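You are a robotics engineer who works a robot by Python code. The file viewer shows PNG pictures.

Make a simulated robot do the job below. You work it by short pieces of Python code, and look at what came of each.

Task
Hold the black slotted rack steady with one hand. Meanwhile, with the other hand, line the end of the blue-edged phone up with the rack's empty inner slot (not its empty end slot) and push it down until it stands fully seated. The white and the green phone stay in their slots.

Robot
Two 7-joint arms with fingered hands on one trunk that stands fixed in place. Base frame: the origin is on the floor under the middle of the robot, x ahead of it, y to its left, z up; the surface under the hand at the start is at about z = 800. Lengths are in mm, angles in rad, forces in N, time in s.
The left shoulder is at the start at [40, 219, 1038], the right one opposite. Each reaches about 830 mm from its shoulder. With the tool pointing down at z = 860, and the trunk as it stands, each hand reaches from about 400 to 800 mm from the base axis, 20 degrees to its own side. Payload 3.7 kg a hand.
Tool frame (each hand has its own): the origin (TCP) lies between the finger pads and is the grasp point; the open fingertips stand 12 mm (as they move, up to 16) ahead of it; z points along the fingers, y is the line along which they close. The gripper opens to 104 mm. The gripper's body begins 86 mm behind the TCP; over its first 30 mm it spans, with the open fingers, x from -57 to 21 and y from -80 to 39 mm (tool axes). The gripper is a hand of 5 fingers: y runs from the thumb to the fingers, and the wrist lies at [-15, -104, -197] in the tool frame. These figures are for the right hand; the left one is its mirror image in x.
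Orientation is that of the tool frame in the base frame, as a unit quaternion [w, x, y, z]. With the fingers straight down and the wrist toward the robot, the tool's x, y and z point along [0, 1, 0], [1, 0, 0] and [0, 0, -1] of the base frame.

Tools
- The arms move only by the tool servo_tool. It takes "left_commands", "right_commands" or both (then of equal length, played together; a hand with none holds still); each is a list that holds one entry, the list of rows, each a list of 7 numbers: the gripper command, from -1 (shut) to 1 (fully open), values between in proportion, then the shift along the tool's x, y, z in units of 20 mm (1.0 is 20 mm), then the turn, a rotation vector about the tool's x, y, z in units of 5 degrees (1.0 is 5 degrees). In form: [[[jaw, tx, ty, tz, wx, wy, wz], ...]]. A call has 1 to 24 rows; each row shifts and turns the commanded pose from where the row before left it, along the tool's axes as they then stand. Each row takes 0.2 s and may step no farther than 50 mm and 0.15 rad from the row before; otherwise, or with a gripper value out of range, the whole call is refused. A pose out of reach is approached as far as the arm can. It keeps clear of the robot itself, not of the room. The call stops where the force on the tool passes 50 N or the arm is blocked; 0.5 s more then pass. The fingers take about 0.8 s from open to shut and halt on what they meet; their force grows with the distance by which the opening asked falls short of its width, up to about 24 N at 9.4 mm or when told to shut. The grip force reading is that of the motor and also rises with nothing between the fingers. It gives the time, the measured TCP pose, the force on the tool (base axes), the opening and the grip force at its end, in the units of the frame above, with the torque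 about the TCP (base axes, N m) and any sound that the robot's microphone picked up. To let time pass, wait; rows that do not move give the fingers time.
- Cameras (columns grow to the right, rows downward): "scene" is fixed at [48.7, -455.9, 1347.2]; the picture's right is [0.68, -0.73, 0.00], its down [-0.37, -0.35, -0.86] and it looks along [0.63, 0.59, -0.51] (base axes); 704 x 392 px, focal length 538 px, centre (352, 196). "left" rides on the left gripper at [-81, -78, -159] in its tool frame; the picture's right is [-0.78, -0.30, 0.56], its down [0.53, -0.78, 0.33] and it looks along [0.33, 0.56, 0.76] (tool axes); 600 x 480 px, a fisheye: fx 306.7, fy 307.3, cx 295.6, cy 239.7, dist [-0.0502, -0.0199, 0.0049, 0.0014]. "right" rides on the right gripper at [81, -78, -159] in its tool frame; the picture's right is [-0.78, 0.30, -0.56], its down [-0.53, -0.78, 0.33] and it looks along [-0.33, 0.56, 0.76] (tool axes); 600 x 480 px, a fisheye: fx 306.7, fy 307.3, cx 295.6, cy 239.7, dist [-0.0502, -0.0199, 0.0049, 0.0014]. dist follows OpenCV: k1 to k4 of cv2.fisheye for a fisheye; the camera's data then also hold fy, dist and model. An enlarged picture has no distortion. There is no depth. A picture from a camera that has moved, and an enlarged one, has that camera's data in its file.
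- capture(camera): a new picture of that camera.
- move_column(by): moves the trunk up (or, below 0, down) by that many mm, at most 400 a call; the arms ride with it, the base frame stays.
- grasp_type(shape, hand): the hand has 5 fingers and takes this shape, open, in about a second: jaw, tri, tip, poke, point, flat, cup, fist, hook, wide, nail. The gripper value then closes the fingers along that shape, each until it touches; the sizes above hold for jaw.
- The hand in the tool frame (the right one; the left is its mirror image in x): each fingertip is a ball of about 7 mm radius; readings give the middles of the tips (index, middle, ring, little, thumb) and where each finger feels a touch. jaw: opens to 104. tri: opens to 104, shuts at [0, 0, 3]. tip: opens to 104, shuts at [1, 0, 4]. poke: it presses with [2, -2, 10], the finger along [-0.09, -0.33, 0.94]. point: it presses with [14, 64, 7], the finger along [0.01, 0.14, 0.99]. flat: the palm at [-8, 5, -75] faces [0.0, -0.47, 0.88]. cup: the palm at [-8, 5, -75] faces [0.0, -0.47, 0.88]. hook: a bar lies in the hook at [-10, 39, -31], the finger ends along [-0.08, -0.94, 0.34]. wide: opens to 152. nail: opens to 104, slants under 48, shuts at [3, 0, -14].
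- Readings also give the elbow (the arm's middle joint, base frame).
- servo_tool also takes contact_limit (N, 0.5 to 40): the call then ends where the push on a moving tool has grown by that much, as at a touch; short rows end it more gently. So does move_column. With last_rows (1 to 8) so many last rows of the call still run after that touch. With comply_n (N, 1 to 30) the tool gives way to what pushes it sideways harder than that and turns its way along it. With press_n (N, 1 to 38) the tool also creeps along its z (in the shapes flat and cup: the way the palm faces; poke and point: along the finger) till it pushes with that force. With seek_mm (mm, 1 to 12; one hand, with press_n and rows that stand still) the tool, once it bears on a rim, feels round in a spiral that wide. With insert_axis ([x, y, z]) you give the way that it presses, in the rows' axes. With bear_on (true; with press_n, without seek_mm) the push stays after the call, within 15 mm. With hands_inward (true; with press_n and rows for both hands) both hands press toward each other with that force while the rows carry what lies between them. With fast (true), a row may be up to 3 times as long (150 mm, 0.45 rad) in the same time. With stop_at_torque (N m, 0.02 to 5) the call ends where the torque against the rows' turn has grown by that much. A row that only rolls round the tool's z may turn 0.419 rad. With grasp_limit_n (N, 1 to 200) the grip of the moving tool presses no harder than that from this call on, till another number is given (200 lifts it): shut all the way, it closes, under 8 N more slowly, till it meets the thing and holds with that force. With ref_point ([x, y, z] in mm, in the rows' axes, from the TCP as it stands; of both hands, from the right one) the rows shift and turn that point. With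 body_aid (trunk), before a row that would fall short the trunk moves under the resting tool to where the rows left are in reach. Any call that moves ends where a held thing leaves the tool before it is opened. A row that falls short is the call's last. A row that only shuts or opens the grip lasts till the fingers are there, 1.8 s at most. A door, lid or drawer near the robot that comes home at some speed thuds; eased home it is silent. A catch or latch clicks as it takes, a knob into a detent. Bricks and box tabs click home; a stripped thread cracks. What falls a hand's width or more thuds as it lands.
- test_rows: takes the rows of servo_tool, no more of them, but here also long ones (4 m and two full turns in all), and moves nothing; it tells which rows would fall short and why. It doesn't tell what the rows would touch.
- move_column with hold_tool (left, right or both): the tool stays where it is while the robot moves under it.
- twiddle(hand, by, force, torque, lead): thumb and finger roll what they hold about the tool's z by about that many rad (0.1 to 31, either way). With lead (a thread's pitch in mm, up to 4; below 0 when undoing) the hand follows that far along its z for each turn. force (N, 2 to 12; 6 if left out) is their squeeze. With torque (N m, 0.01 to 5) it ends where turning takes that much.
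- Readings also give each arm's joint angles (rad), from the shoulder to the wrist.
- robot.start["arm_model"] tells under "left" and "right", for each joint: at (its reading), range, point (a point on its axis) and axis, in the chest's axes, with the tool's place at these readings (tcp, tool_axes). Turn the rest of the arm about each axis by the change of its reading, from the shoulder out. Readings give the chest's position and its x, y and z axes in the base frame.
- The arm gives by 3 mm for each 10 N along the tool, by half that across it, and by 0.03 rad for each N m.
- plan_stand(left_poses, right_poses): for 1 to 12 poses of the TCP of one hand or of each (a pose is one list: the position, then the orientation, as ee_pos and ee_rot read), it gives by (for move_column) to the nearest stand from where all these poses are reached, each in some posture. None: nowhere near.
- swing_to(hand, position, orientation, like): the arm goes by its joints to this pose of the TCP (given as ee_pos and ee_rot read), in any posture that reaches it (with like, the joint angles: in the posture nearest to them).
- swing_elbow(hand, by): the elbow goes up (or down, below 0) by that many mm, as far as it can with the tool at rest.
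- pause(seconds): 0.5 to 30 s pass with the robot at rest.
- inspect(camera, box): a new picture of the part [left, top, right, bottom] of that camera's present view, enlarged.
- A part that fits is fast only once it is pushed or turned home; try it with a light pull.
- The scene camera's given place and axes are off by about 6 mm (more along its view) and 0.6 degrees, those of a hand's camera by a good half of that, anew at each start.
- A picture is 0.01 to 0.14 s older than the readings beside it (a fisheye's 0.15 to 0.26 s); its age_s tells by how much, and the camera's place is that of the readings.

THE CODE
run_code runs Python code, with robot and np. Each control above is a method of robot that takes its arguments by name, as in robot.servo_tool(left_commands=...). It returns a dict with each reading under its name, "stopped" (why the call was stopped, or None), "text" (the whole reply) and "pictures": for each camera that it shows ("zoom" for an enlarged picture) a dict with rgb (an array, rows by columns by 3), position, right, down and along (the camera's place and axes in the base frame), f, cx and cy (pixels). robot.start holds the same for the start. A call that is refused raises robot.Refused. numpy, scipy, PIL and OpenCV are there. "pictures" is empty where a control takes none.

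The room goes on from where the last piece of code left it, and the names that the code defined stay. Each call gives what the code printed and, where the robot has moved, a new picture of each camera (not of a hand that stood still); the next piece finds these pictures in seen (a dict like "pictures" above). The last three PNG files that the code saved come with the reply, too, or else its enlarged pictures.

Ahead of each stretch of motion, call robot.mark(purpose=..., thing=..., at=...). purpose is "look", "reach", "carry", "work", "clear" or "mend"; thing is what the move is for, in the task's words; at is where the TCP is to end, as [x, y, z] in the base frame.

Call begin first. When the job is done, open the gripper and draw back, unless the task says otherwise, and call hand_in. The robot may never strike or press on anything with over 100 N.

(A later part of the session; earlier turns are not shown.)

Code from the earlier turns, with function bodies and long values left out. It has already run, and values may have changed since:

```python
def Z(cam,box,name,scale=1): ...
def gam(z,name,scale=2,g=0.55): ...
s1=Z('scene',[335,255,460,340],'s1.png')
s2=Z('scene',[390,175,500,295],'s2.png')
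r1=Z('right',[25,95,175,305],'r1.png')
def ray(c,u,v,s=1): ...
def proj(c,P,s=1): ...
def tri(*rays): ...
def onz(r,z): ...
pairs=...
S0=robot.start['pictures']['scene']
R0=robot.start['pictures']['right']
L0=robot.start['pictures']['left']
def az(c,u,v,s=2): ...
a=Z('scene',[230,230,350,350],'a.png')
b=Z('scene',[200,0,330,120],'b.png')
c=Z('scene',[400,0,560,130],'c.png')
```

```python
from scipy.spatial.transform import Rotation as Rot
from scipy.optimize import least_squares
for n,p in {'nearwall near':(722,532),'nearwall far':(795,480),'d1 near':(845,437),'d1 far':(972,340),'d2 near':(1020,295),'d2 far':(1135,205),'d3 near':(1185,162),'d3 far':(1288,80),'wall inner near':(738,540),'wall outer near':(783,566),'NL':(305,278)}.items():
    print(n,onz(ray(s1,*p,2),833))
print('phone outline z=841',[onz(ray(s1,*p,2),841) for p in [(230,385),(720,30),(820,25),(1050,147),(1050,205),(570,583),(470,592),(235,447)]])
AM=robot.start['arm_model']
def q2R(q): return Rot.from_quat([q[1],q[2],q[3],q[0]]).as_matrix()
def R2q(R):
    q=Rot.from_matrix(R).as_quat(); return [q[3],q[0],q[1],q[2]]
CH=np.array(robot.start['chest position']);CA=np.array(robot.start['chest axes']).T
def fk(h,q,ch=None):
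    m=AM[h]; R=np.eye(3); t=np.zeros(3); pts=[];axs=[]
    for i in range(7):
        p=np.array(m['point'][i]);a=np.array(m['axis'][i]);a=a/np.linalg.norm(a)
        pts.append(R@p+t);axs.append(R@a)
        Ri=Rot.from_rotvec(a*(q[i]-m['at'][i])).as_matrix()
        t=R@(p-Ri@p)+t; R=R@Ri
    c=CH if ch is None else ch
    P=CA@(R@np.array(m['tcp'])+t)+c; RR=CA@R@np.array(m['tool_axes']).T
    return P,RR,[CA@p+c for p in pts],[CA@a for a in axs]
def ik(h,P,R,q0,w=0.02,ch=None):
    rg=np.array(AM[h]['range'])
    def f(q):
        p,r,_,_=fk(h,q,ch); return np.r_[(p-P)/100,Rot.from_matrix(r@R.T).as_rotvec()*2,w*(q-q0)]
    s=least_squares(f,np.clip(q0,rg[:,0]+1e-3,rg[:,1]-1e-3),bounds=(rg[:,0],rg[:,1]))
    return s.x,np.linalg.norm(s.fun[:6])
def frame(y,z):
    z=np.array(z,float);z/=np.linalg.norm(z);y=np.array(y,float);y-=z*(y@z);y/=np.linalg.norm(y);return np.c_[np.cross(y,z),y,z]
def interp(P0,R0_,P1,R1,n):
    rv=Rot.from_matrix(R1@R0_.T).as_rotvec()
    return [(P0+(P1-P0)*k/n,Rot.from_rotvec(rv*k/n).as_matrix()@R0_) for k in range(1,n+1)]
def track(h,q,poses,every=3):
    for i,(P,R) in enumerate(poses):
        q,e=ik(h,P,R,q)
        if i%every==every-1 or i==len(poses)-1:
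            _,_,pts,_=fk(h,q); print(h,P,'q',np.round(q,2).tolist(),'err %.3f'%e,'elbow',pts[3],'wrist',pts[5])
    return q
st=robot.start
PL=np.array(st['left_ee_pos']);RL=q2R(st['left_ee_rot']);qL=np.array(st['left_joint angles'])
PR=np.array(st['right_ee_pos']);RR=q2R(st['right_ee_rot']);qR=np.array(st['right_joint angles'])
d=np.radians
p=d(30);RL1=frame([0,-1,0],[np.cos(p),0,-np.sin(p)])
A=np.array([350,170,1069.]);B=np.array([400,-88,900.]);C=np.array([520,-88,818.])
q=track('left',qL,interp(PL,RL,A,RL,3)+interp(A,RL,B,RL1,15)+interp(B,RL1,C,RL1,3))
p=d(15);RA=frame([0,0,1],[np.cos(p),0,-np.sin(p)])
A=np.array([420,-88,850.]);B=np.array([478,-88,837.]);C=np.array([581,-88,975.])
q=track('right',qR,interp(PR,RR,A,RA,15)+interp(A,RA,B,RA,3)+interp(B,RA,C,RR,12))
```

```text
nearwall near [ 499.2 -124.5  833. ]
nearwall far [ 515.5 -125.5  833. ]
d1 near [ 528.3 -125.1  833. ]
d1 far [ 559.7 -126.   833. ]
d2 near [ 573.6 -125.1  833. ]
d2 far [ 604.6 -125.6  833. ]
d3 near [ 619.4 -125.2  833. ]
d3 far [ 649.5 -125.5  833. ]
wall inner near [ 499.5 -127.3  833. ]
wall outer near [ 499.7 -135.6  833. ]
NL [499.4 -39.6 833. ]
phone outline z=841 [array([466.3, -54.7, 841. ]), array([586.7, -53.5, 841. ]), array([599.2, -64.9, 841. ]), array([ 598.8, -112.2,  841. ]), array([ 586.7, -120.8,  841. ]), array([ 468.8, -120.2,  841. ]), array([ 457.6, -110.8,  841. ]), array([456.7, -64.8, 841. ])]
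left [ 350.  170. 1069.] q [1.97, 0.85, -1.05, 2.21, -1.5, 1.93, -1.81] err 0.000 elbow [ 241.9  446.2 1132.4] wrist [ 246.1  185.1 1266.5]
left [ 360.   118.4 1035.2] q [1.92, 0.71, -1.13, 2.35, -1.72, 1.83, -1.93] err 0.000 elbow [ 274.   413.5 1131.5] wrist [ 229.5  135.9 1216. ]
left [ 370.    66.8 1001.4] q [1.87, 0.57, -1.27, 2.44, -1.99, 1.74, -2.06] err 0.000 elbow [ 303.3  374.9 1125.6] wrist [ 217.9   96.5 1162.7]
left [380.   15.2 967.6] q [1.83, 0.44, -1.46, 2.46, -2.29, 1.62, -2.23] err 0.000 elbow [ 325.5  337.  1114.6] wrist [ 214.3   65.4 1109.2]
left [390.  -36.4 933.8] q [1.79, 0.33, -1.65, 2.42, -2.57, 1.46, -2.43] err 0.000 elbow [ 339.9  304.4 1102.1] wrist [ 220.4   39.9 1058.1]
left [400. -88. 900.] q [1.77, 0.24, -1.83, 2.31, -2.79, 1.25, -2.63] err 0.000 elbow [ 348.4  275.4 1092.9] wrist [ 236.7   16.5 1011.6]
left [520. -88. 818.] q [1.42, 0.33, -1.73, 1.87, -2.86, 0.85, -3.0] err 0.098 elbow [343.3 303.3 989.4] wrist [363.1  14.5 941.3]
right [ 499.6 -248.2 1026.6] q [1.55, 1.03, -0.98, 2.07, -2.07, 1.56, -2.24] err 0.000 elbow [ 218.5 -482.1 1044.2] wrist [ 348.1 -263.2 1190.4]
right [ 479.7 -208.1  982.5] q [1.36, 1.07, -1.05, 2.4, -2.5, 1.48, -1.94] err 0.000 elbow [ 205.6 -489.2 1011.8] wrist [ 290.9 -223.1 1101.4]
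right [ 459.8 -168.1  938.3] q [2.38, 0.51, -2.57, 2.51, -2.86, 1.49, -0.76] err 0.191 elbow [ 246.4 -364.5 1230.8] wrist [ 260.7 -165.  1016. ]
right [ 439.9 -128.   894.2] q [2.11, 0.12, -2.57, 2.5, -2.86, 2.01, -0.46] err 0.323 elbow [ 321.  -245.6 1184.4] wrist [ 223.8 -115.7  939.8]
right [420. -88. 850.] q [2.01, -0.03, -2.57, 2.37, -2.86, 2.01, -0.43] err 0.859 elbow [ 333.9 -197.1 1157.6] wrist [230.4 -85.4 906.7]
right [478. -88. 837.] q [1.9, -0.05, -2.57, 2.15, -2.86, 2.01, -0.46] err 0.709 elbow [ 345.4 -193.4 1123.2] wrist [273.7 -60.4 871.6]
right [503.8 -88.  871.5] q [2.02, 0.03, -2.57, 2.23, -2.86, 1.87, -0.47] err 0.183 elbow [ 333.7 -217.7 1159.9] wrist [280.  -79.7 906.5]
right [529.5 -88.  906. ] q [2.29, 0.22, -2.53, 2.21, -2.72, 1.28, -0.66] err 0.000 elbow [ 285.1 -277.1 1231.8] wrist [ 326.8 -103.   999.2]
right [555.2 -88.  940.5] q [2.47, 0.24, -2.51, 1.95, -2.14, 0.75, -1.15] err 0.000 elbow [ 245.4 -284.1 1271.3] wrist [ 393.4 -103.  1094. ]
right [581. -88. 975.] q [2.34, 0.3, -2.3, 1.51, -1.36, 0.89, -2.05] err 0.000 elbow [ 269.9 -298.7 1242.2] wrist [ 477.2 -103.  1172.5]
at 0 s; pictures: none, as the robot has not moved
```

```python
rng=np.random.default_rng(0)
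def sols(h,P,R,ch=None,n=30):
    rg=np.array(AM[h]['range']);out=[]
    for _ in range(n):
        q0=rng.uniform(rg[:,0],rg[:,1])
        q,e=ik(h,P,R,q0,w=0.003,ch=ch)
        if e<0.01:
            mar=np.min(np.minimum(q-rg[:,0],rg[:,1]-q)); out.append((mar,q))
    out.sort(key=lambda a:-a[0]); return out
def show(h,P,R,ch=None,n=30,k=6):
    o=sols(h,P,R,ch,n)
    seen_=[]
    for mar,q in o:
        if any(np.abs(q-s).max()<0.6 for s in seen_): continue
        seen_.append(q); _,_,pts,_=fk(h,q,ch)
        print('   mar %.2f'%mar,np.round(q,2).tolist(),'elbow',pts[3],'wrist',pts[5])
        if len(seen_)>=k: break
import time;t=time.time()
for yaw in [0,30]:
    p=d(15);RA=Rot.from_euler('z',yaw,degrees=True).as_matrix()@frame([0,0,1],[np.cos(p),0,-np.sin(p)])
    print('right A1 yaw',yaw);show('right',np.array([478,-88,837.]),RA)
print('left L1');show('left',np.array([520,-88,818.]),RL1)
print(time.time()-t)
```

```text
right A1 yaw 0
   mar 0.47 [0.42, 0.59, -1.23, 2.04, 1.77, 1.26, -1.5] elbow [ 159.5 -378.5  789.6] wrist [ 260.5 -103.   787.2]
   mar 0.47 [0.69, 0.63, -1.53, 2.04, -1.25, -1.49, 1.71] elbow [ 211.8 -389.1  830.7] wrist [ 260.5 -103.   787.2]
   mar 0.36 [-0.22, -0.04, -0.38, 2.05, -2.05, -0.33, 1.82] elbow [  -9.4 -199.2  724.1] wrist [ 260.5 -103.   787.2]
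   mar 0.31 [-0.23, -0.09, -0.35, 2.04, 0.97, 0.28, -1.23] elbow [ -14.6 -184.7  726.2] wrist [ 260.5 -103.   787.3]
   mar 0.01 [-0.31, -0.39, -0.15, 2.04, -0.66, 0.21, 0.25] elbow [-30.9 -95.5 753.3] wrist [ 260.5 -103.   787.2]
   mar 0.00 [1.29, 0.45, -2.24, 2.04, 2.26, 2.01, -1.15] elbow [ 317.7 -343.8  944.9] wrist [ 260.5 -103.   787.3]
right A1 yaw 30
   mar 0.49 [0.72, 0.92, -1.47, 2.02, 1.62, 0.93, -0.82] elbow [ 177.7 -460.2  882.6] wrist [ 297.2 -209.7  787.3]
   mar 0.49 [0.0, 0.56, -0.5, 2.02, 0.93, 0.27, -0.48] elbow [  58.3 -378.5  763. ] wrist [ 297.1 -209.7  787.3]
   mar 0.49 [-0.08, 0.39, -0.34, 2.02, 0.05, 0.17, 0.31] elbow [  35.7 -334.8  741.4] wrist [ 297.1 -209.7  787.2]
   mar 0.49 [0.6, 0.91, -1.33, 2.02, -1.56, -0.85, 2.32] elbow [ 163.1 -458.   867.7] wrist [ 297.2 -209.7  787.2]
   mar 0.45 [-0.15, 0.05, -0.07, 2.02, -1.25, 0.42, 1.44] elbow [  12.2 -233.5  721.1] wrist [ 297.1 -209.7  787.2]
   mar 0.42 [1.26, 0.84, -2.15, 2.02, 1.81, 1.31, -0.76] elbow [ 251.  -443.5  958.5] wrist [ 297.1 -209.7  787.3]
left L1
   mar 0.63 [0.79, 0.23, -1.07, 1.89, 0.23, -1.0, -0.59] elbow [268.9 275.8 823.7] wrist [356.7  16.5 929.6]
   mar 0.63 [1.48, 0.32, -1.83, 1.89, 0.16, -0.85, 0.3] elbow [ 346.1  300.3 1004. ] wrist [356.7  16.5 929.6]
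   mar 0.04 [0.26, -0.37, -0.42, 1.89, 0.11, -1.16, -1.56] elbow [132.6  98.2 758.4] wrist [356.7  16.5 929.6]
   mar 0.00 [2.11, -0.16, -2.57, 1.89, -0.09, -0.82, 1.49] elbow [ 315.9  157.9 1183.6] wrist [356.7  16.5 929.6]
19.639070749282837
at 0 s; pictures: none, as the robot has not moved
```

```python
def rows_from(P0,R0_,poses,jaws):
    rows=[];P,R=P0,R0_
    if np.isscalar(jaws): jaws=[jaws]*len(poses)
    for (Pn,Rn),j in zip(poses,jaws):
        dt=R.T@(Pn-P)/20; dr=Rot.from_matrix(R.T@Rn).as_rotvec()/np.radians(5)
        rows.append([float(j)]+dt.tolist()+dr.tolist()); P,R=Pn,Rn
    return rows
def rotv(axis,deg): a=np.array(axis,float); return Rot.from_rotvec(a/np.linalg.norm(a)*np.radians(deg)).as_matrix()
def A2(p): return frame([0,0,-1],[np.cos(d(p)),0,-np.sin(d(p))])
def L1(p,yaw=0,roll=0): 
    R=frame([0,-1,0],[np.cos(d(p)),0,-np.sin(d(p))]); return rotv([0,0,1],yaw)@rotv([1,0,0],roll)@R
RS=frame([1,0,0],[0,0,-1])
RG=A2(12)
rv=Rot.from_matrix(RG@RS.T).as_rotvec(); print(rv/np.linalg.norm(rv),np.linalg.norm(rv))
for sgn in [1,-1]:
    ax=sgn*rv/np.linalg.norm(rv)
    pre=np.array([410,-95,860.])
    poses=[(PR+(pre-PR)*k/8,rotv(ax,180*k/8)@RS) for k in range(1,9)]+[(np.array([485,-95,837.]),RG),(np.array([500,-95,900.]),RG)]
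    top=np.array([566,-88,975.])
    poses+=[(poses[-1][0]+(top-poses[-1][0])*k/8,rotv(ax,180-180*k/8)@RS) for k in range(1,9)]+[(np.array([566,-88,915.]),RS)]
    print('axis',np.round(ax,2).tolist(),'mid y,z',poses[3][1][:,1],poses[3][1][:,2])
    print(robot.test_rows(right_commands=[rows_from(PR,RR,poses,1)])['text'])
for p_,yaw,roll in [(30,0,0),(40,0,0),(35,-10,0),(35,0,10),(35,0,-10)]:
    R1=L1(p_,yaw,roll)
    A=np.array([350,170,1069.]);B=np.array([400,-88,900.]);C=np.array([520,-88,818.])
    poses=interp(PL,RL,A,RL,1)+interp(A,RL,B,R1,6)+interp(B,R1,C,R1,3)
    print(p_,yaw,roll,robot.test_rows(left_commands=[rows_from(PL,RL,poses,1)])['text'])
```

```text
[ 0.6 -0.  -0.8] 3.1415926535897927
axis [0.63, -0.0, -0.78] mid y,z [ 0.4 -0.8 -0.5] [ 0.5  0.6 -0.6]
every row is in reach
right fingertips at the last pose, as now bent (base frame): [[624.0, -81.0, 914.0], [625.0, -98.0, 913.0], [625.0, -115.0, 917.0], [623.0, -130.0, 936.0], [507.0, -87.0, 915.0]]
axis [-0.63, 0.0, 0.78] mid y,z [ 0.4  0.8 -0.5] [ 0.5 -0.6 -0.6]
right hand would fall short: row 3, 4, 5, 6, 7, 8, 9, 10, 11, 12, 13, 14, 15 (row 3: joint 7 at its end (1 is at the shoulder); short by 12.0 mm and 0.122 rad; another posture of the arm reaches the last pose; with body_aid the robot looks for a place from which the rows are in reach)
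right fingertips at the last pose, as now bent (base frame): [[624.0, -81.0, 914.0], [625.0, -98.0, 913.0], [625.0, -115.0, 917.0], [623.0, -130.0, 936.0], [507.0, -87.0, 915.0]]
30 0 0 left hand would fall short: row 8, 9, 10 (row 8: joint 5 at its end (1 is at the shoulder); short by 9.0 mm and 0.0 rad; another posture of the arm reaches the last pose; with body_aid the robot looks for a place from which the rows are in reach)
left fingertips at the last pose, as now bent (base frame): [[520.0, -145.0, 812.0], [529.0, -146.0, 826.0], [534.0, -147.0, 843.0], [525.0, -144.0, 865.0], [522.0, -28.0, 817.0]]
40 0 0 every row is in reach
left fingertips at the last pose, as now bent (base frame): [[519.0, -145.0, 812.0], [531.0, -146.0, 824.0], [539.0, -147.0, 840.0], [534.0, -144.0, 864.0], [522.0, -28.0, 817.0]]
35 -10 0 every row is in reach
left fingertips at the last pose, as now bent (base frame): [[509.0, -144.0, 812.0], [519.0, -147.0, 825.0], [526.0, -149.0, 841.0], [519.0, -145.0, 865.0], [532.0, -29.0, 817.0]]
35 0 10 every row is in reach
left fingertips at the last pose, as now bent (base frame): [[520.0, -143.0, 802.0], [530.0, -146.0, 815.0], [537.0, -150.0, 831.0], [530.0, -151.0, 854.0], [522.0, -28.0, 828.0]]
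35 0 -10 left hand would fall short: row 8, 9, 10 (row 8: joint 5, 7 at its end (1 is at the shoulder); short by 49.0 mm and 0.0 rad; another posture of the arm reaches the last pose; with body_aid the robot looks for a place from which the rows are in reach)
left fingertips at the last pose, as now bent (base frame): [[520.0, -145.0, 822.0], [530.0, -144.0, 836.0], [537.0, -142.0, 852.0], [530.0, -135.0, 874.0], [522.0, -29.0, 807.0]]
at 0 s; pictures: scene
```

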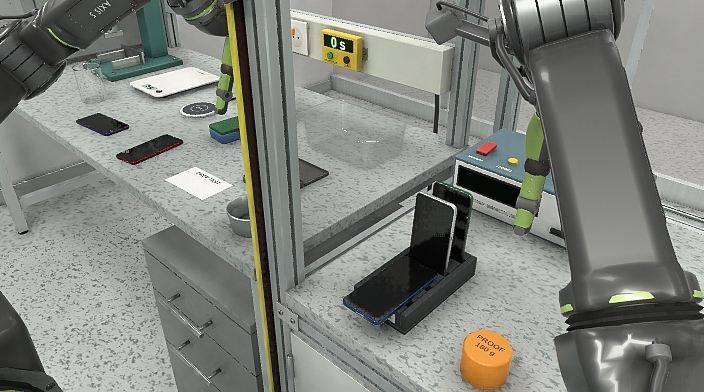

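```python
def hand_spheres(h,P,R,op,elbow=None):
    m=1 if h=='right' else -1; S=[]
    ty=7+op/2
    for x,tz in [(6,3),(-11,4),(-27,0),(-43,-16)]:
        a=np.array([x*m,ty,tz]);b=np.array([x*m,28,-88.])
        for t in np.linspace(0,1,6): S.append((a+(b-a)*t+np.array([0,14*np.sin(np.pi*t),0]),8+4*t,'finger'))
    a=np.array([0,-ty-1,3]);b=np.array([0,-45,-90.])
    for t in np.linspace(0,1,6): S.append((a+(b-a)*t,8+12*t,'thumb'))
    for c,r,n in [((-17,0,-100),42,'palm'),((-15,-45,-125),45,'palm'),((-15,-70,-152),48,'flange'),((-15,-104,-197),62,'wrist'),((81,-78,-159),28,'cam'),((40,-85,-170),20,'cam')]:
        S.append((np.array([c[0]*m,c[1],c[2]],float),r,n))
    W=[(P+R@c,r,n) for c,r,n in S]
    if elbow is not None:
        w=P+R@np.array([-15*m,-104,-197.])
        for t in np.linspace(0,0.85,6): W.append((elbow+(w-elbow)*t,55,'forearm'))
    return W
BOX={'post':([440,50,0],[490,132,2500]),'side':([480,55,0],[1100,95,2500]),'table':([445,-900,700],[1100,55,799]),'bench':([440,100,700],[1100,1500,870]),
 'rack':([498,-137,798],[682,-39,833]),'white':([606,-123,830],[628,-52,949]),'proof':([485,-282,798],[555,-212,843]),'blue':([453,-123,833],[603,-52,842])}
def boxd(c,b): lo,hi=np.array(b[0]),np.array(b[1]); return np.linalg.norm(np.maximum(0,np.maximum(lo-c,c-hi)))
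def clearance(pl,pr,opl,opr,ql,qr,skip=()):
    res={}
    for i in range(len(pl)):
        ql,_=ik('left',*pl[i],ql);qr,_=ik('right',*pr[i],qr)
        SL=hand_spheres('left',*pl[i],opl[i],fk('left',ql)[2][3]);SR=hand_spheres('right',*pr[i],opr[i],fk('right',qr)[2][3])
        for h,S in (('L',SL),('R',SR)):
            for k,b in BOX.items():
                if k in skip: continue
                v=min((boxd(c,b)-r,n) for c,r,n in S)
                if (h,k) not in res or v[0]<res[(h,k)][0]: res[(h,k)]=(round(v[0]),v[1],i)
        v=min((np.linalg.norm(c-c2)-r-r2,n+'/'+n2) for c,r,n in SL for c2,r2,n2 in SR)
        if 'LR' not in res or v[0]<res['LR'][0]: res['LR']=(round(v[0]),v[1],i)
    print({k:v for k,v in res.items() if v[0]<70})
    return ql,qr
def ease(n,a=0.25):
    w=np.ones(n);k=max(1,int(n*a))
    for i in range(k): w[i]=w[-1-i]=(i+1)/(k+1)
    return np.cumsum(w)/w.sum()
def bez(pts,t):
    pts=[np.array(p,float) for p in pts]
    while len(pts)>1: pts=[a+(b-a)*t for a,b in zip(pts[:-1],pts[1:])]
    return pts[0]
def slerp(Ra,Rb,t): return Rot.from_rotvec(Rot.from_matrix(Rb@Ra.T).as_rotvec()*t).as_matrix()@Ra
N=24
ax=np.array([np.cos(d(51)),0,-np.sin(d(51))])
RG=A2(12)
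ts=ease(N,0.1)
pre=np.array([412,-89,858.])
corr=RG@(rotv(ax,180)@RR).T
pr=[(bez([PR,[440,-200,980],[385,-95,880],pre],t),slerp(np.eye(3),corr,t)@rotv(ax,180*t)@RR) for t in ts]
opr=[104+(28-104)*min(1,t*1.4) for t in ts]
RL1=L1(38,-3,2)
Lw=np.array([335,135,1000.]);RLw=slerp(RL,RL1,0.35)
tl=ease(N,0.2)
pl=[(bez([PL,[400,185,1069],[325,185,1050],Lw],t),slerp(RL,RLw,np.clip((t-0.4)/0.6,0,1)**1.3)) for t in tl]
opl=[104]*N
ql,qr=clearance(pl,pr,opl,opr,qL,qR)
rr=rows_from(PR,RR,pr,[o/52-1 for o in opr]);rl=rows_from(PL,RL,pl,1)
print(max(np.linalg.norm(r[4:])*d(5) for r in rr),max(np.linalg.norm(r[4:])*d(5) for r in rl))
print(robot.test_rows(left_commands=[rl],right_commands=[rr])['text'])
for i in range(0,N,3):
    S=hand_spheres('left',*pl[i],104); print(i,pl[i][0],min((round(boxd(c,BOX['post'])-r),n) for c,r,n in S))
camL=Lw+RLw@np.array([-81,-78,-159]);print('left cam',camL,RLw@np.array([0.33,0.56,0.76]))
```

```text
{('L', 'post'): (-12, 'cam', 0), ('L', 'side'): (28, 'cam', 0), ('R', 'table'): (42, 'finger', 23), ('R', 'blue'): (33, 'finger', 23)}
0.14279972386577341 0.06439133398203727
left hand would fall short: row 21, 22, 24 (row 21: joint 4 at its end (1 is at the shoulder); short by 8.0 mm and 0.052 rad; the last pose is in reach with the trunk moved by -50.0 mm; with body_aid the robot looks for a place from which the rows are in reach)
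right hand would fall short: row 14, 15, 16, 17, 18, 19 (row 14: joint 4 at its end (1 is at the shoulder); short by 4.0 mm and 0.035 rad; another posture of the arm reaches the last pose; with body_aid the robot looks for a place from which the rows are in reach)
left fingertips at the last pose, as now bent (base frame): [[381.0, 101.0, 1005.0], [390.0, 115.0, 1009.0], [398.0, 128.0, 1018.0], [396.0, 138.0, 1040.0], [286.0, 167.0, 988.0]]
right fingertips at the last pose, as now bent (base frame): [[403.0, -94.0, 802.0], [404.0, -77.0, 801.0], [400.0, -60.0, 802.0], [382.0, -45.0, 808.0], [426.0, -88.0, 917.0]]
0 [ 501.8  157.7 1069.2] (-12, 'cam')
3 [ 474.4  164.5 1068.6] (4, 'palm')
6 [ 432.7  172.4 1065.3] (16, 'palm')
9 [ 396.9  175.7 1059.2] (26, 'finger')
12 [ 368.1  174.1 1049.8] (23, 'finger')
15 [ 347.5  167.1 1037. ] (30, 'finger')
18 [ 336.1  154.2 1020.4] (38, 'finger')
21 [ 334.3  139.4 1004.4] (34, 'finger')
left cam [ 185.4   81.1 1112.4] [ 0.8  0.1 -0.5]
at 0 s; pictures: scene
```

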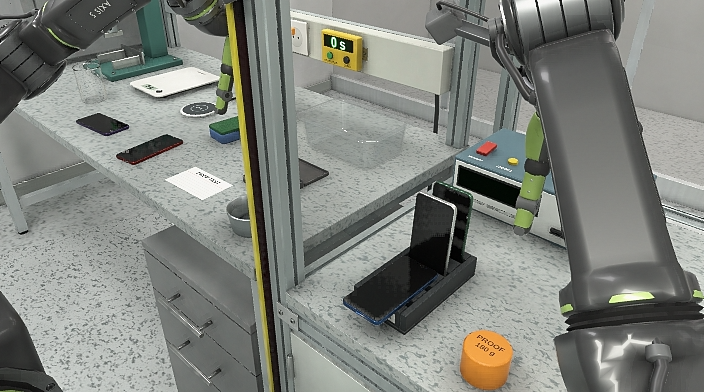

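```python
pr=[(bez([PR,[490,-230,990],[400,-110,880],pre],t),slerp(np.eye(3),corr,t)@rotv(ax,180*t)@RR) for t in ts]
Lw=np.array([340,150,1055.]);RLw=slerp(RL,RL1,0.2)
pl=[(bez([PL,[410,185,1069],[340,180,1069],Lw],t),slerp(RL,RLw,np.clip((t-0.4)/0.6,0,1)**1.3)) for t in tl]
ql,qr=clearance(pl,pr,opl,opr,qL,qR)
rr=rows_from(PR,RR,pr,[o/52-1 for o in opr]);rl=rows_from(PL,RL,pl,1)
print(robot.test_rows(left_commands=[rl],right_commands=[rr])['text'])
for i in range(0,N,3):
    S=hand_spheres('left',*pl[i],104); print(i,pl[i][0],min((round(boxd(c,BOX['post'])-r),n) for c,r,n in S))
```

```text
{('L', 'post'): (-12, 'cam', 0), ('L', 'side'): (28, 'cam', 0), ('R', 'table'): (42, 'finger', 23), ('R', 'blue'): (32, 'finger', 18)}
right hand would fall short: row 17 (row 17: joint 4 at its end (1 is at the shoulder); short by 5.0 mm and 0.052 rad; another posture of the arm reaches the last pose; with body_aid the robot looks for a place from which the rows are in reach)
left fingertips at the last pose, as now bent (base frame): [[393.0, 128.0, 1058.0], [399.0, 144.0, 1060.0], [404.0, 159.0, 1066.0], [403.0, 172.0, 1087.0], [284.0, 169.0, 1046.0]]
right fingertips at the last pose, as now bent (base frame): [[403.0, -93.0, 802.0], [404.0, -76.0, 801.0], [400.0, -59.0, 802.0], [382.0, -44.0, 808.0], [426.0, -87.0, 917.0]]
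0 [ 502.1  157.7 1069.2] (-12, 'cam')
3 [ 477.2  164.3 1069.1] (3, 'palm')
6 [ 439.1  171.9 1068.9] (15, 'palm')
9 [ 405.9  175.3 1068.1] (26, 'finger')
12 [ 378.4  174.6 1066.7] (23, 'finger')
15 [ 357.7  170.  1064.2] (24, 'finger')
18 [ 344.6  161.8 1060.4] (31, 'finger')
21 [ 340.2  152.6 1056.2] (34, 'finger')
at 0 s; pictures: scene
```

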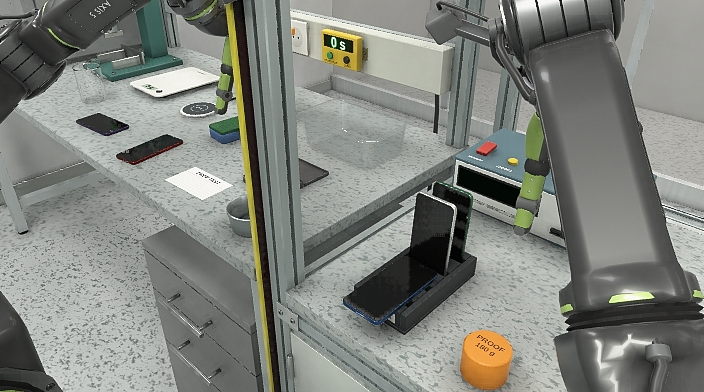

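```python
pre=np.array([418,-89,856.])
pr=[(bez([PR,[500,-230,985],[420,-110,880],pre],t),slerp(np.eye(3),corr,t)@rotv(ax,180*t)@RR) for t in ts]
pl=[(bez([PL,[430,190,1069],[340,185,1069],Lw],t),slerp(RL,RLw,np.clip((t-0.4)/0.6,0,1)**1.3)) for t in tl]
ql,qr=clearance(pl,pr,opl,opr,qL,qR)
rr=rows_from(PR,RR,pr,[o/52-1 for o in opr]);rl=rows_from(PL,RL,pl,1)
t=robot.test_rows(left_commands=[rl],right_commands=[rr])['text'];print(t)
if 'every row is in reach' in t:
    robot.mark(purpose='reach',thing='blue-edged phone',at=pre.tolist())
    res=robot.servo_tool(left_commands=[rl],right_commands=[rr]);print(res['text'])
```

```text
{('L', 'post'): (-13, 'cam', 0), ('L', 'side'): (27, 'cam', 0), ('R', 'table'): (37, 'finger', 23), ('R', 'rack'): (64, 'finger', 16), ('R', 'proof'): (64, 'finger', 11), ('R', 'blue'): (21, 'finger', 18)}
every row is in reach
left fingertips at the last pose, as now bent (base frame): [[393.0, 128.0, 1058.0], [399.0, 144.0, 1060.0], [404.0, 159.0, 1066.0], [402.0, 172.0, 1087.0], [284.0, 169.0, 1046.0]]
right fingertips at the last pose, as now bent (base frame): [[409.0, -93.0, 800.0], [410.0, -76.0, 799.0], [406.0, -59.0, 800.0], [388.0, -44.0, 806.0], [432.0, -87.0, 915.0]]
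time_s: 5.9
left_ee_pos: [339.1, 151.4, 1054.9]
left_ee_rot: [-0.001, 0.801, 0.591, 0.1]
left_ft_force: [0.3, 0.9, -0.5]
left_ft_torque: [0.03, 0.03, 0.02]
left_grip_width: 103.6
left_finger_force: 0.0
left_shape: jaw
left_fingertips: [[-6.4, 58.5, 3.1], [10.9, 58.5, 3.8], [28.0, 59.9, -0.3], [43.0, 57.1, -18.8], [0.1, -59.3, 2.6]]
left_joint angles: [2.07, 0.869, -1.152, 2.347, -1.541, 1.754, -2.016]
left_elbow: [229.9, 448.6, 1146.4]
right_ee_pos: [419.5, -87.9, 858.8]
right_ee_rot: [-0.445, 0.55, -0.548, 0.445]
right_ft_force: [0.1, 0.3, 0.2]
right_ft_torque: [0.01, -0.01, 0.02]
right_grip_width: 29.4
right_finger_force: 0.1
right_shape: jaw
right_fingertips: [[5.6, 21.1, 4.3], [-10.4, 21.2, 3.2], [-26.1, 20.8, 0.0], [-42.5, 23.9, -12.3], [-0.1, -20.9, 2.0]]
right_joint angles: [1.464, 0.506, -1.613, 2.419, -2.393, 1.799, 1.826]
right_elbow: [327.0, -356.4, 1002.4]
left joints allow a turn about the tool's z of: [0.873, -4.887]
right joints allow a turn about the tool's z of: [0.524, -1.571]
trunk travel left (down, up): [-275.0, 196.0]
chest position: [1.6, 1.2, 1031.8]
chest axes: [[1.0, 0.0, -0.001], [0.0, 1.0, -0.0006], [0.001, 0.0006, 1.0]]
at 6 s; pictures: scene, right, left
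```

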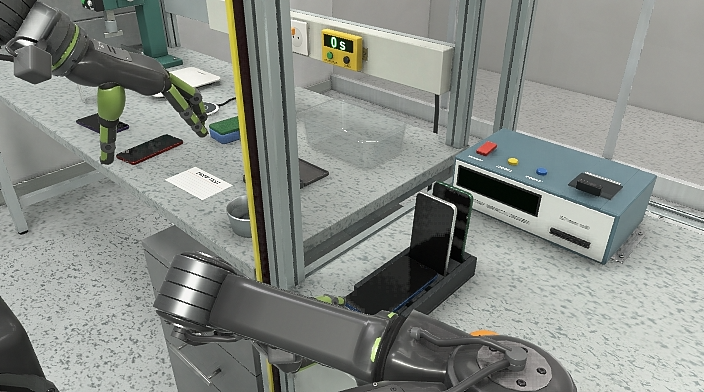

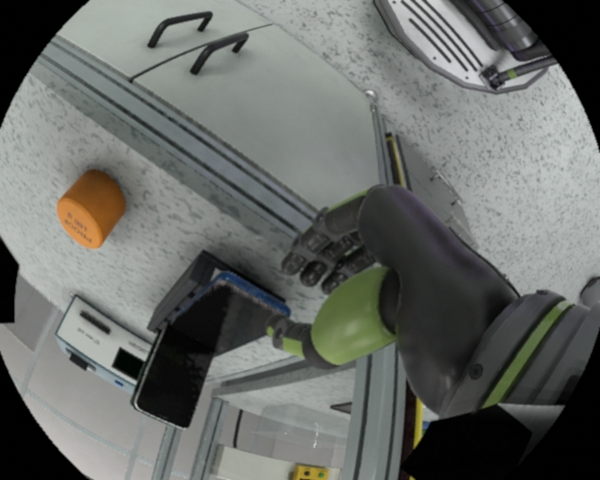

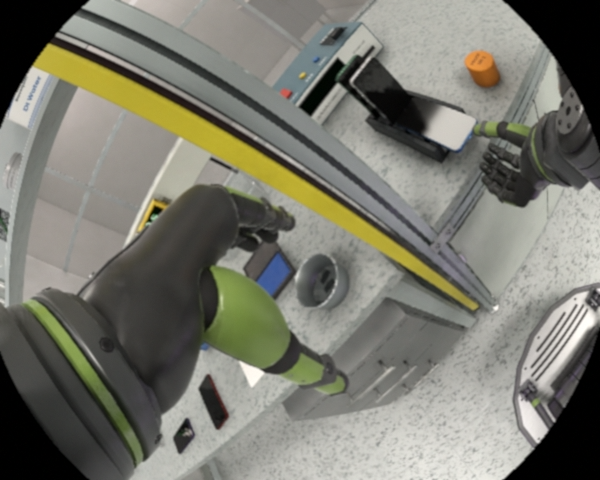

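```python
st1=res
R1c=seen['right'];L1c=seen['left'];S1c=seen['scene']
r2=Z('right',[130,190,390,430],'r2.png');gam(r2,'r2.png',g=0.6)
l2=Z('left',[430,80,570,220],'l2.png');gam(l2,'l2.png',g=0.6)
l3=Z('left',[325,40,490,180],'l3.png');gam(l3,'l3.png',g=0.6)
```

```text
r2.png (600, 600) 521.9 398.9 119.4
l2.png (600, 600) 289.2 -20.3 619.9
l3.png (600, 600) 659.6 -64.5 705.6
at 6 s; pictures: r2.png, l2.png, l3.png
```

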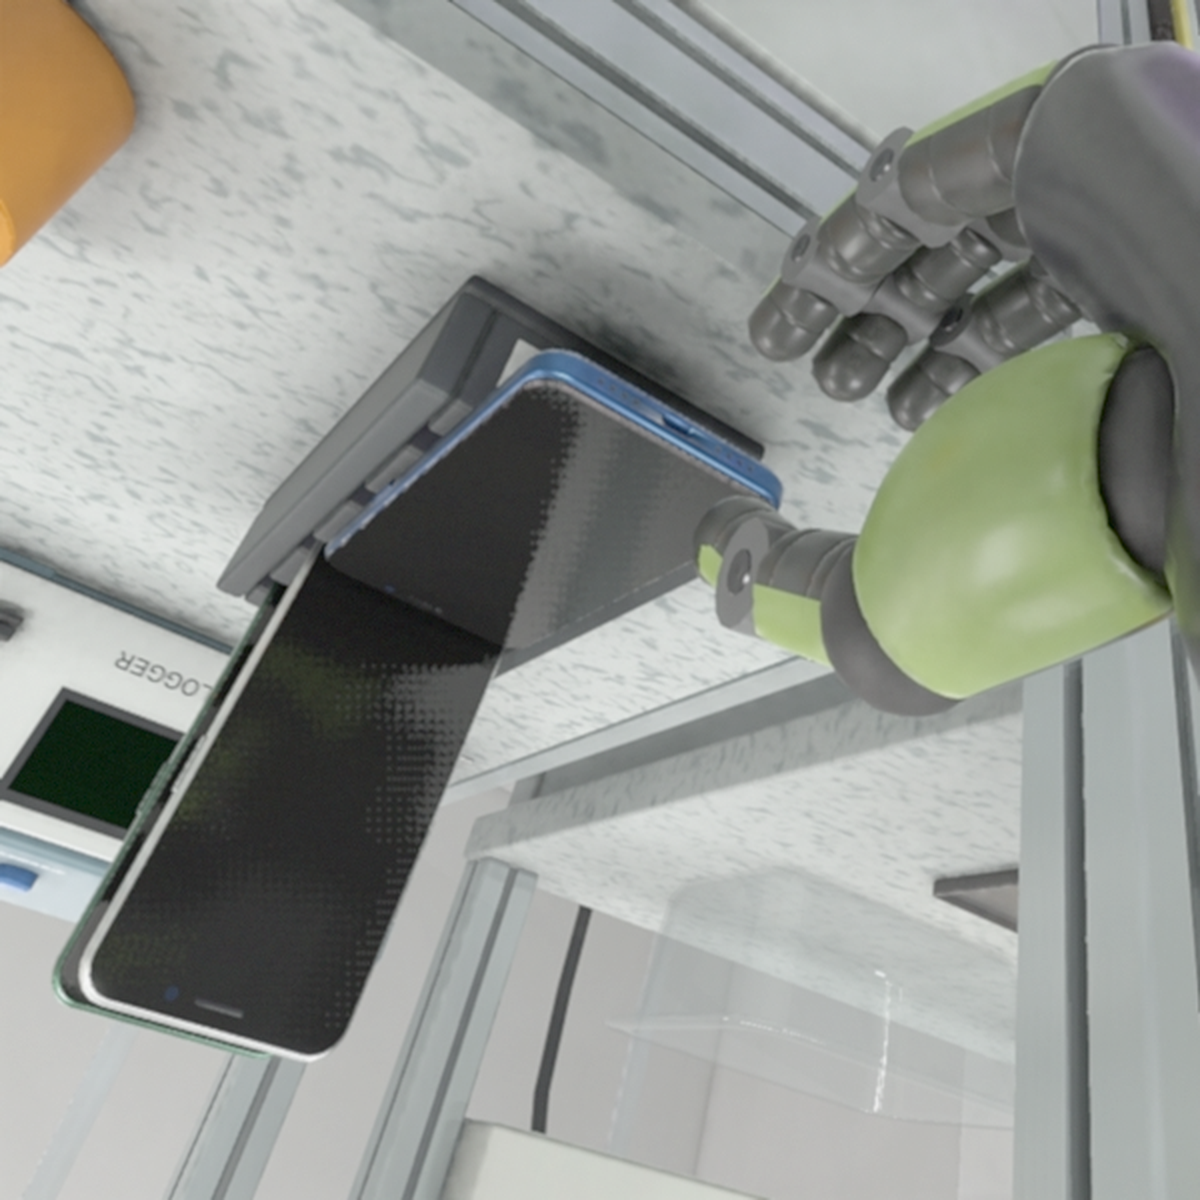

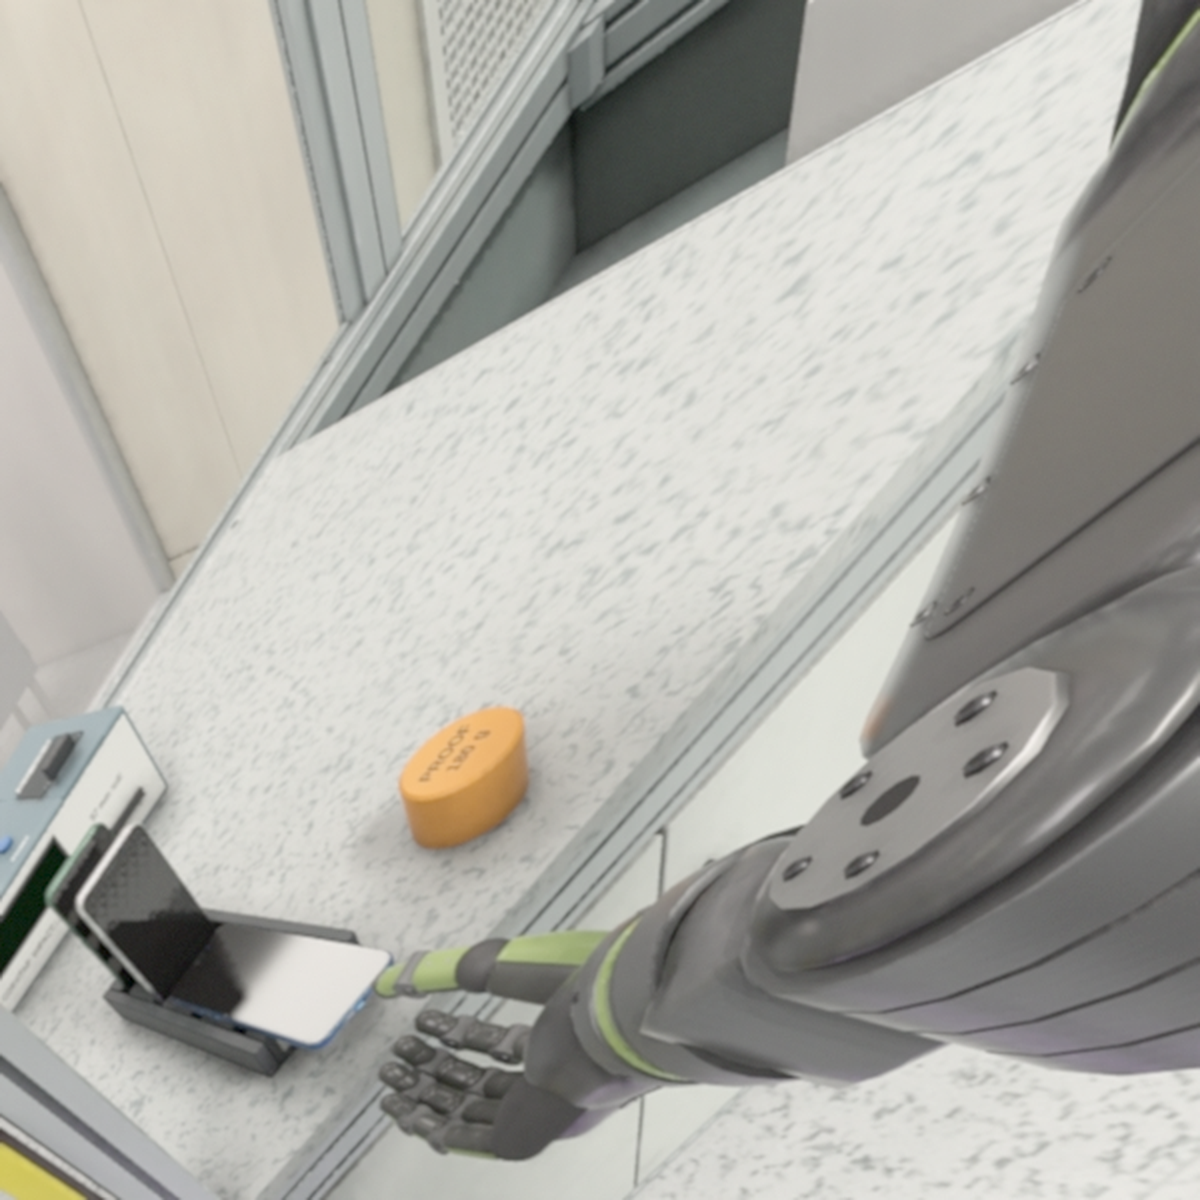

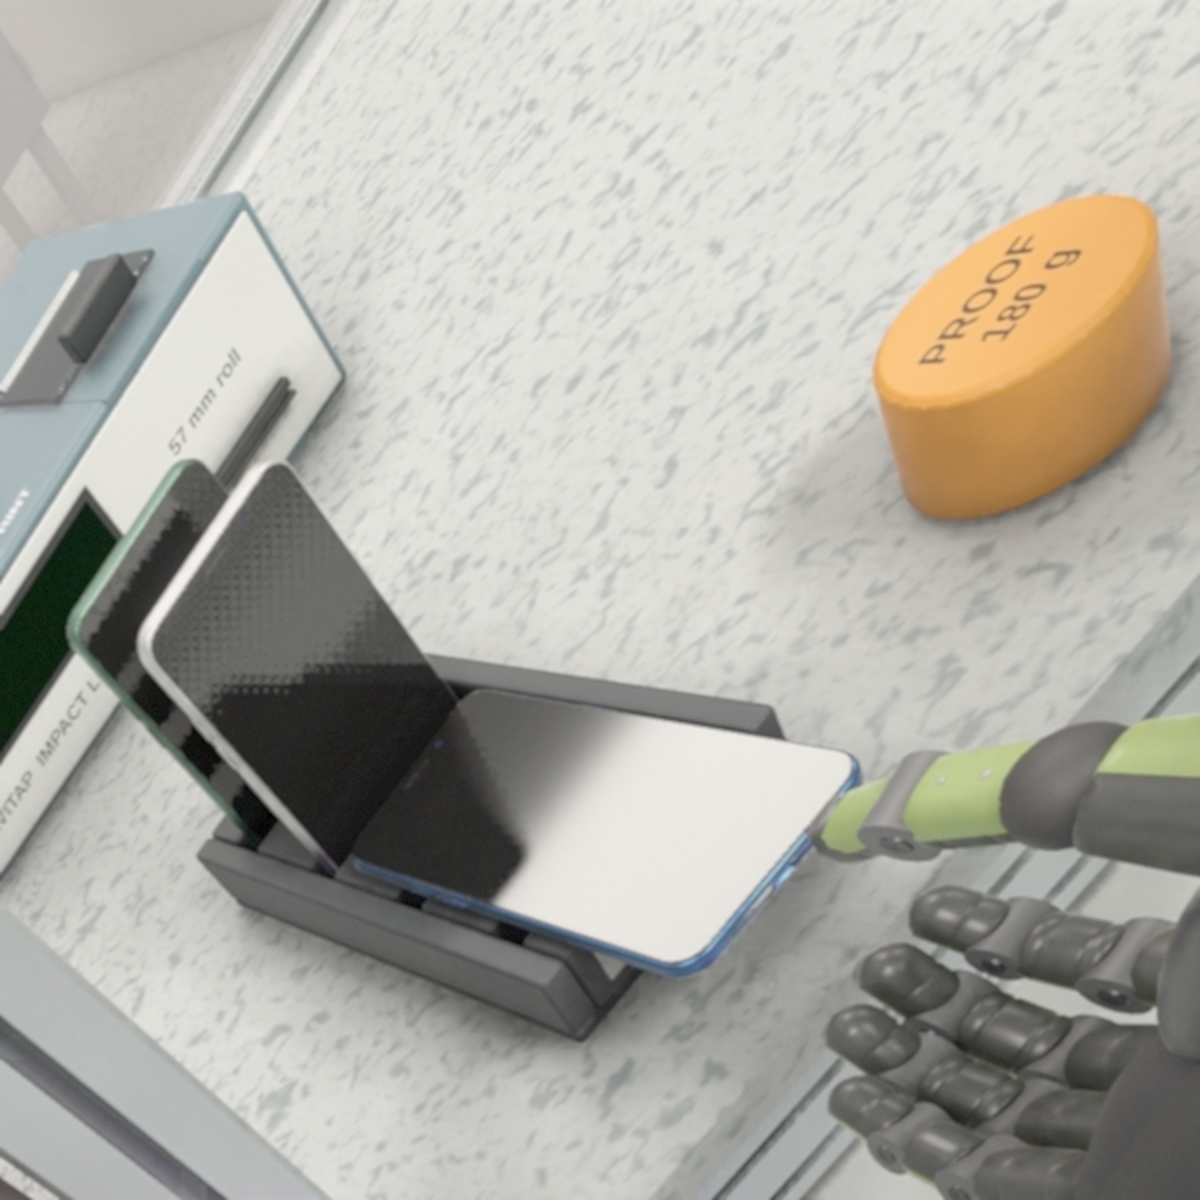

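```python
VIEWS={'s1':(s1,'scene',0),'s2':(s2,'scene',0),'r1':(r1,'right',0),'r2':(r2,'right',1),'l3':(l3,'left',1)}
OBS=[('NRt','s1',783,566),('NRt','r1',812,1017),('NRt','r2',415,375),('NRt','l3',770,708),
('NRb','s1',770,738),('NRb','r1',812,1034),('NRb','r2',474,277),
('NLt','s1',305,278),('NLt','r1',456,855),('NLt','l3',546,990),
('NLb','r2',765,452),('NLb','l3',582,1038),
('FRt','s2',912,540),('FRt','r1',1120,645),('FRt','r2',220,587),
('bdot','s1',970,123),('bdot','r1',895,731),('bdot','r2',390,589),('bdot','l3',439,743),
('wdot','r2',171,993),('wdot','s2',684,199),('wdot','r1',955,525),
('port','s1',343,540),('port','r2',681,428),('port','l3',780,880)]
def tips(s,h):
    P=np.array(s[h+'_ee_pos']);R=q2R(s[h+'_ee_rot']);return [P+R@np.array(t) for t in s[h+'_fingertips']]
T=tips(st1,'right')
KNOWN=[(T[0],'r2',778,330),(T[1],'r2',843,370),(T[2],'r2',917,402),(T[0],'l3',937,914),(T[1],'l3',888,972),(T[2],'l3',855,1035),(T[3],'l3',858,1103)]
for X,v,u,w in KNOWN: print(v,proj(VIEWS[v][0],X,2),(u,w))
def adj(c,o):
    c=dict(c);M=np.c_[c['right'],c['down'],c['along']]
    c['position']=c['position']+M@o[:3];M2=M@Rot.from_rotvec(o[3:]).as_matrix()
    c['right'],c['down'],c['along']=M2.T;return c
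def BA(OBS,KNOWN,verbose=True):
    names=sorted({o[0] for o in OBS});cams=['scene','right','left']
    shots=sorted({(v[1],v[2]) for v in VIEWS.values() if v[1]!='scene'})
    X0=[tri(*[ray(VIEWS[v][0],u,w,2) for n,v,u,w in OBS if n==nm])[0] for nm in names]
    def unpack(x):
        off={c:x[6*i:6*i+6] for i,c in enumerate(cams)};so={s:x[18+6*i:24+6*i] for i,s in enumerate(shots)}
        X=dict(zip(names,x[18+6*len(shots):].reshape(-1,3)))
        V={k:adj(v[0],off[v[1]]+so.get((v[1],v[2]),0)) for k,v in VIEWS.items()}
        return off,so,X,V
    def f(x):
        off,so,X,V=unpack(x);r=[]
        for n,v,u,w in OBS: r+=list((proj(V[v],X[n],2)-[u,w])/3)
        for P,v,u,w in KNOWN: r+=list((proj(V[v],P,2)-[u,w])/5)
        for c in cams:
            k=1 if c=='scene' else 0.55
            r+=list(off[c][:3]/(4*k))+list(off[c][3:]/(d(0.4)*k))
        for s in shots: r+=list(so[s][:3]/0.5)+list(so[s][3:]/0.002)
        return np.array(r)
    s=least_squares(f,np.r_[np.zeros(18+6*len(shots)),np.ravel(X0)],loss='soft_l1')
    off,so,X,V=unpack(s.x)
    if verbose:
        for c in cams: print(c,off[c][:3],np.round(np.degrees(off[c][3:]),2).tolist())
        for n in names: print(n,X[n],[ (v,round(float(np.linalg.norm(proj(V[v],X[n],2)-[u,w])))) for m,v,u,w in OBS if m==n])
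        print([round(float(np.linalg.norm(proj(V[v],P,2)-[u,w]))) for P,v,u,w in KNOWN])
    return off,X,V
off,X,V=BA(OBS,KNOWN)
P1=np.array(st1['right_ee_pos']);R1=q2R(st1['right_ee_rot'])
def on_toolx(r,P,R,x):
    p=R.T@(r[0]-P);dd=R.T@r[1];return p+dd*(x-p[0])/dd[0]
for n,uv,x in [('DIP',(800,247),13),('PIP',(882,167),14),('PIP outer',(890,130),14),('prox outer',(1050,65),13),('thumb IP',(738,578),9),('thumb MCP',(880,660),5)]:
    print(n,on_toolx(ray(V['r2'],*uv,2),P1,R1,x))
zt=X['NRb'][2]
print('table edge',[onz(ray(V['r2'],u,v,2),zt) for u,v in [(330,0),(560,160),(780,305)]])
```

```text
r2 [780.6 342.1] (778, 330)
r2 [845.9 380.3] (843, 370)
r2 [913.4 416.2] (917, 402)
l3 [931.  907.1] (937, 914)
l3 [886.5 963.3] (888, 972)
l3 [ 850.2 1018.1] (855, 1035)
l3 [ 850.1 1091.2] (858, 1103)
scene [2.5 0.1 9.5] [-0.02, 0.08, -0.06]
right [0.4 1.  0.6] [-0.26, 0.11, 0.11]
left [-0.4 -1.9  0.8] [0.06, 0.01, 0.02]
FRt [ 676.7 -138.3  837.2] [('s2', 1), ('r1', 3), ('r2', 1)]
NLb [499.4 -45.5 805.7] [('r2', 2), ('l3', 2)]
NLt [499.2 -44.8 837.4] [('s1', 1), ('r1', 1), ('l3', 3)]
NRb [ 499.3 -138.8  803.8] [('s1', 2), ('r1', 1), ('r2', 2)]
NRt [ 500.  -138.9  836.9] [('s1', 3), ('r1', 6), ('r2', 4), ('l3', 2)]
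bdot [ 591.5 -104.1  847.1] [('s1', 1), ('r1', 2), ('r2', 1), ('l3', 2)]
port [457.4 -90.8 841.1] [('s1', 2), ('r2', 4), ('l3', 1)]
wdot [ 616.  -104.3  944.5] [('r2', 1), ('s2', 2), ('r1', 2)]
[0, 1, 6, 3, 1, 9, 6]
DIP [13.  31.9 -8. ]
PIP [ 14.   39.7 -31.3]
PIP outer [ 14.   49.8 -29.6]
prox outer [ 13.   41.1 -70.3]
thumb IP [  9.  -33.1 -20.3]
thumb MCP [  5.  -44.4 -54.3]
table edge [array([ 445.5, -197. ,  803.8]), array([ 447.6, -141.6,  803.8]), array([447.6, -79.4, 803.8])]
at 6 s; pictures: none, as the robot has not moved
```

```python
def cur(h,s=None):
    s=s or res; return np.array(s[h+'_ee_pos']),q2R(s[h+'_ee_rot'])
def brief(s,hs=('left','right')):
    print('stopped:',s['stopped'],'t',s['time_s'])
    for h in hs:
        print(h,s[h+'_ee_pos'],s[h+'_ee_rot'],'F',s[h+'_ft_force'],'T',s[h+'_ft_torque'],'w',s[h+'_grip_width'],'ff',s[h+'_finger_force'],'q',s[h+'_joint angles'],'el',s[h+'_elbow'])
P,R=cur('right');RG=A2(18)
G=np.array([486,-92,845.5])
way=[np.array(w) for w in [[426,-89,853.5],[435,-90.5,848.5],[445,-91.7,846],[456,-92,845.5],[467,-92,845.5],[478,-92,845.5],G]]
poses=[(w,slerp(R,RG,min(1,(i+1)/3))) for i,w in enumerate(way)]
rr=rows_from(P,R,poses,28/52-1)
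t=robot.test_rows(right_commands=[rr])['text'];print(t)
if 'every row is in reach' in t:
    robot.mark(purpose='reach',thing='blue-edged phone',at=G.tolist())
    res=robot.servo_tool(right_commands=[rr],contact_limit=4);print(res['text'])
    r3=Z('right',[170,180,390,400],'r3.png');gam(r3,'r3.png',g=0.6)
    l4=Z('left',[380,70,500,190],'l4.png');gam(l4,'l4.png',g=0.6)
```

```text
every row is in reach
right fingertips at the last pose, as now bent (base frame): [[482.0, -98.0, 823.0], [482.0, -81.0, 823.0], [478.0, -65.0, 824.0], [466.0, -49.0, 825.0], [493.0, -92.0, 863.0]]
time_s: 9.2
left_ee_pos: [338.9, 151.9, 1054.8]
left_ee_rot: [-0.001, 0.801, 0.591, 0.1]
left_ft_force: [-0.1, 0.4, 0.3]
left_ft_torque: [-0.04, -0.01, -0.03]
left_grip_width: 103.6
left_finger_force: 0.1
left_shape: jaw
left_fingertips: [[-6.4, 58.5, 3.1], [10.9, 58.5, 3.8], [28.0, 59.9, -0.3], [43.0, 57.1, -18.8], [0.1, -59.3, 2.6]]
left_joint angles: [2.072, 0.871, -1.15, 2.349, -1.539, 1.754, -2.018]
left_elbow: [228.3, 450.2, 1142.5]
right_ee_pos: [485.8, -92.6, 844.3]
right_ee_rot: [0.414, -0.573, 0.573, -0.414]
right_ft_force: [0.5, -0.6, -0.1]
right_ft_torque: [-0.01, 0.0, 0.01]
right_grip_width: 29.4
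right_finger_force: 0.0
right_shape: jaw
right_fingertips: [[5.6, 21.1, 4.3], [-10.4, 21.2, 3.2], [-26.1, 20.8, 0.0], [-42.5, 23.9, -12.3], [-0.1, -20.9, 2.0]]
right_joint angles: [1.463, 0.559, -1.553, 2.162, -2.278, 1.604, 1.587]
right_elbow: [316.1, -370.0, 1003.9]
right joints allow a turn about the tool's z of: [2.793, -1.92]
trunk travel left (down, up): [-270.0, 202.0]
chest position: [1.8, 1.1, 1031.8]
chest axes: [[1.0, 0.0, -0.0012], [0.0, 1.0, -0.0005], [0.0012, 0.0005, 1.0]]
r3.png (600, 600) 695.4 348.1 151.5
l4.png (600, 600) 844.7 -242.1 720.0
at 9 s; pictures: scene, right, r3.png, l4.png
```

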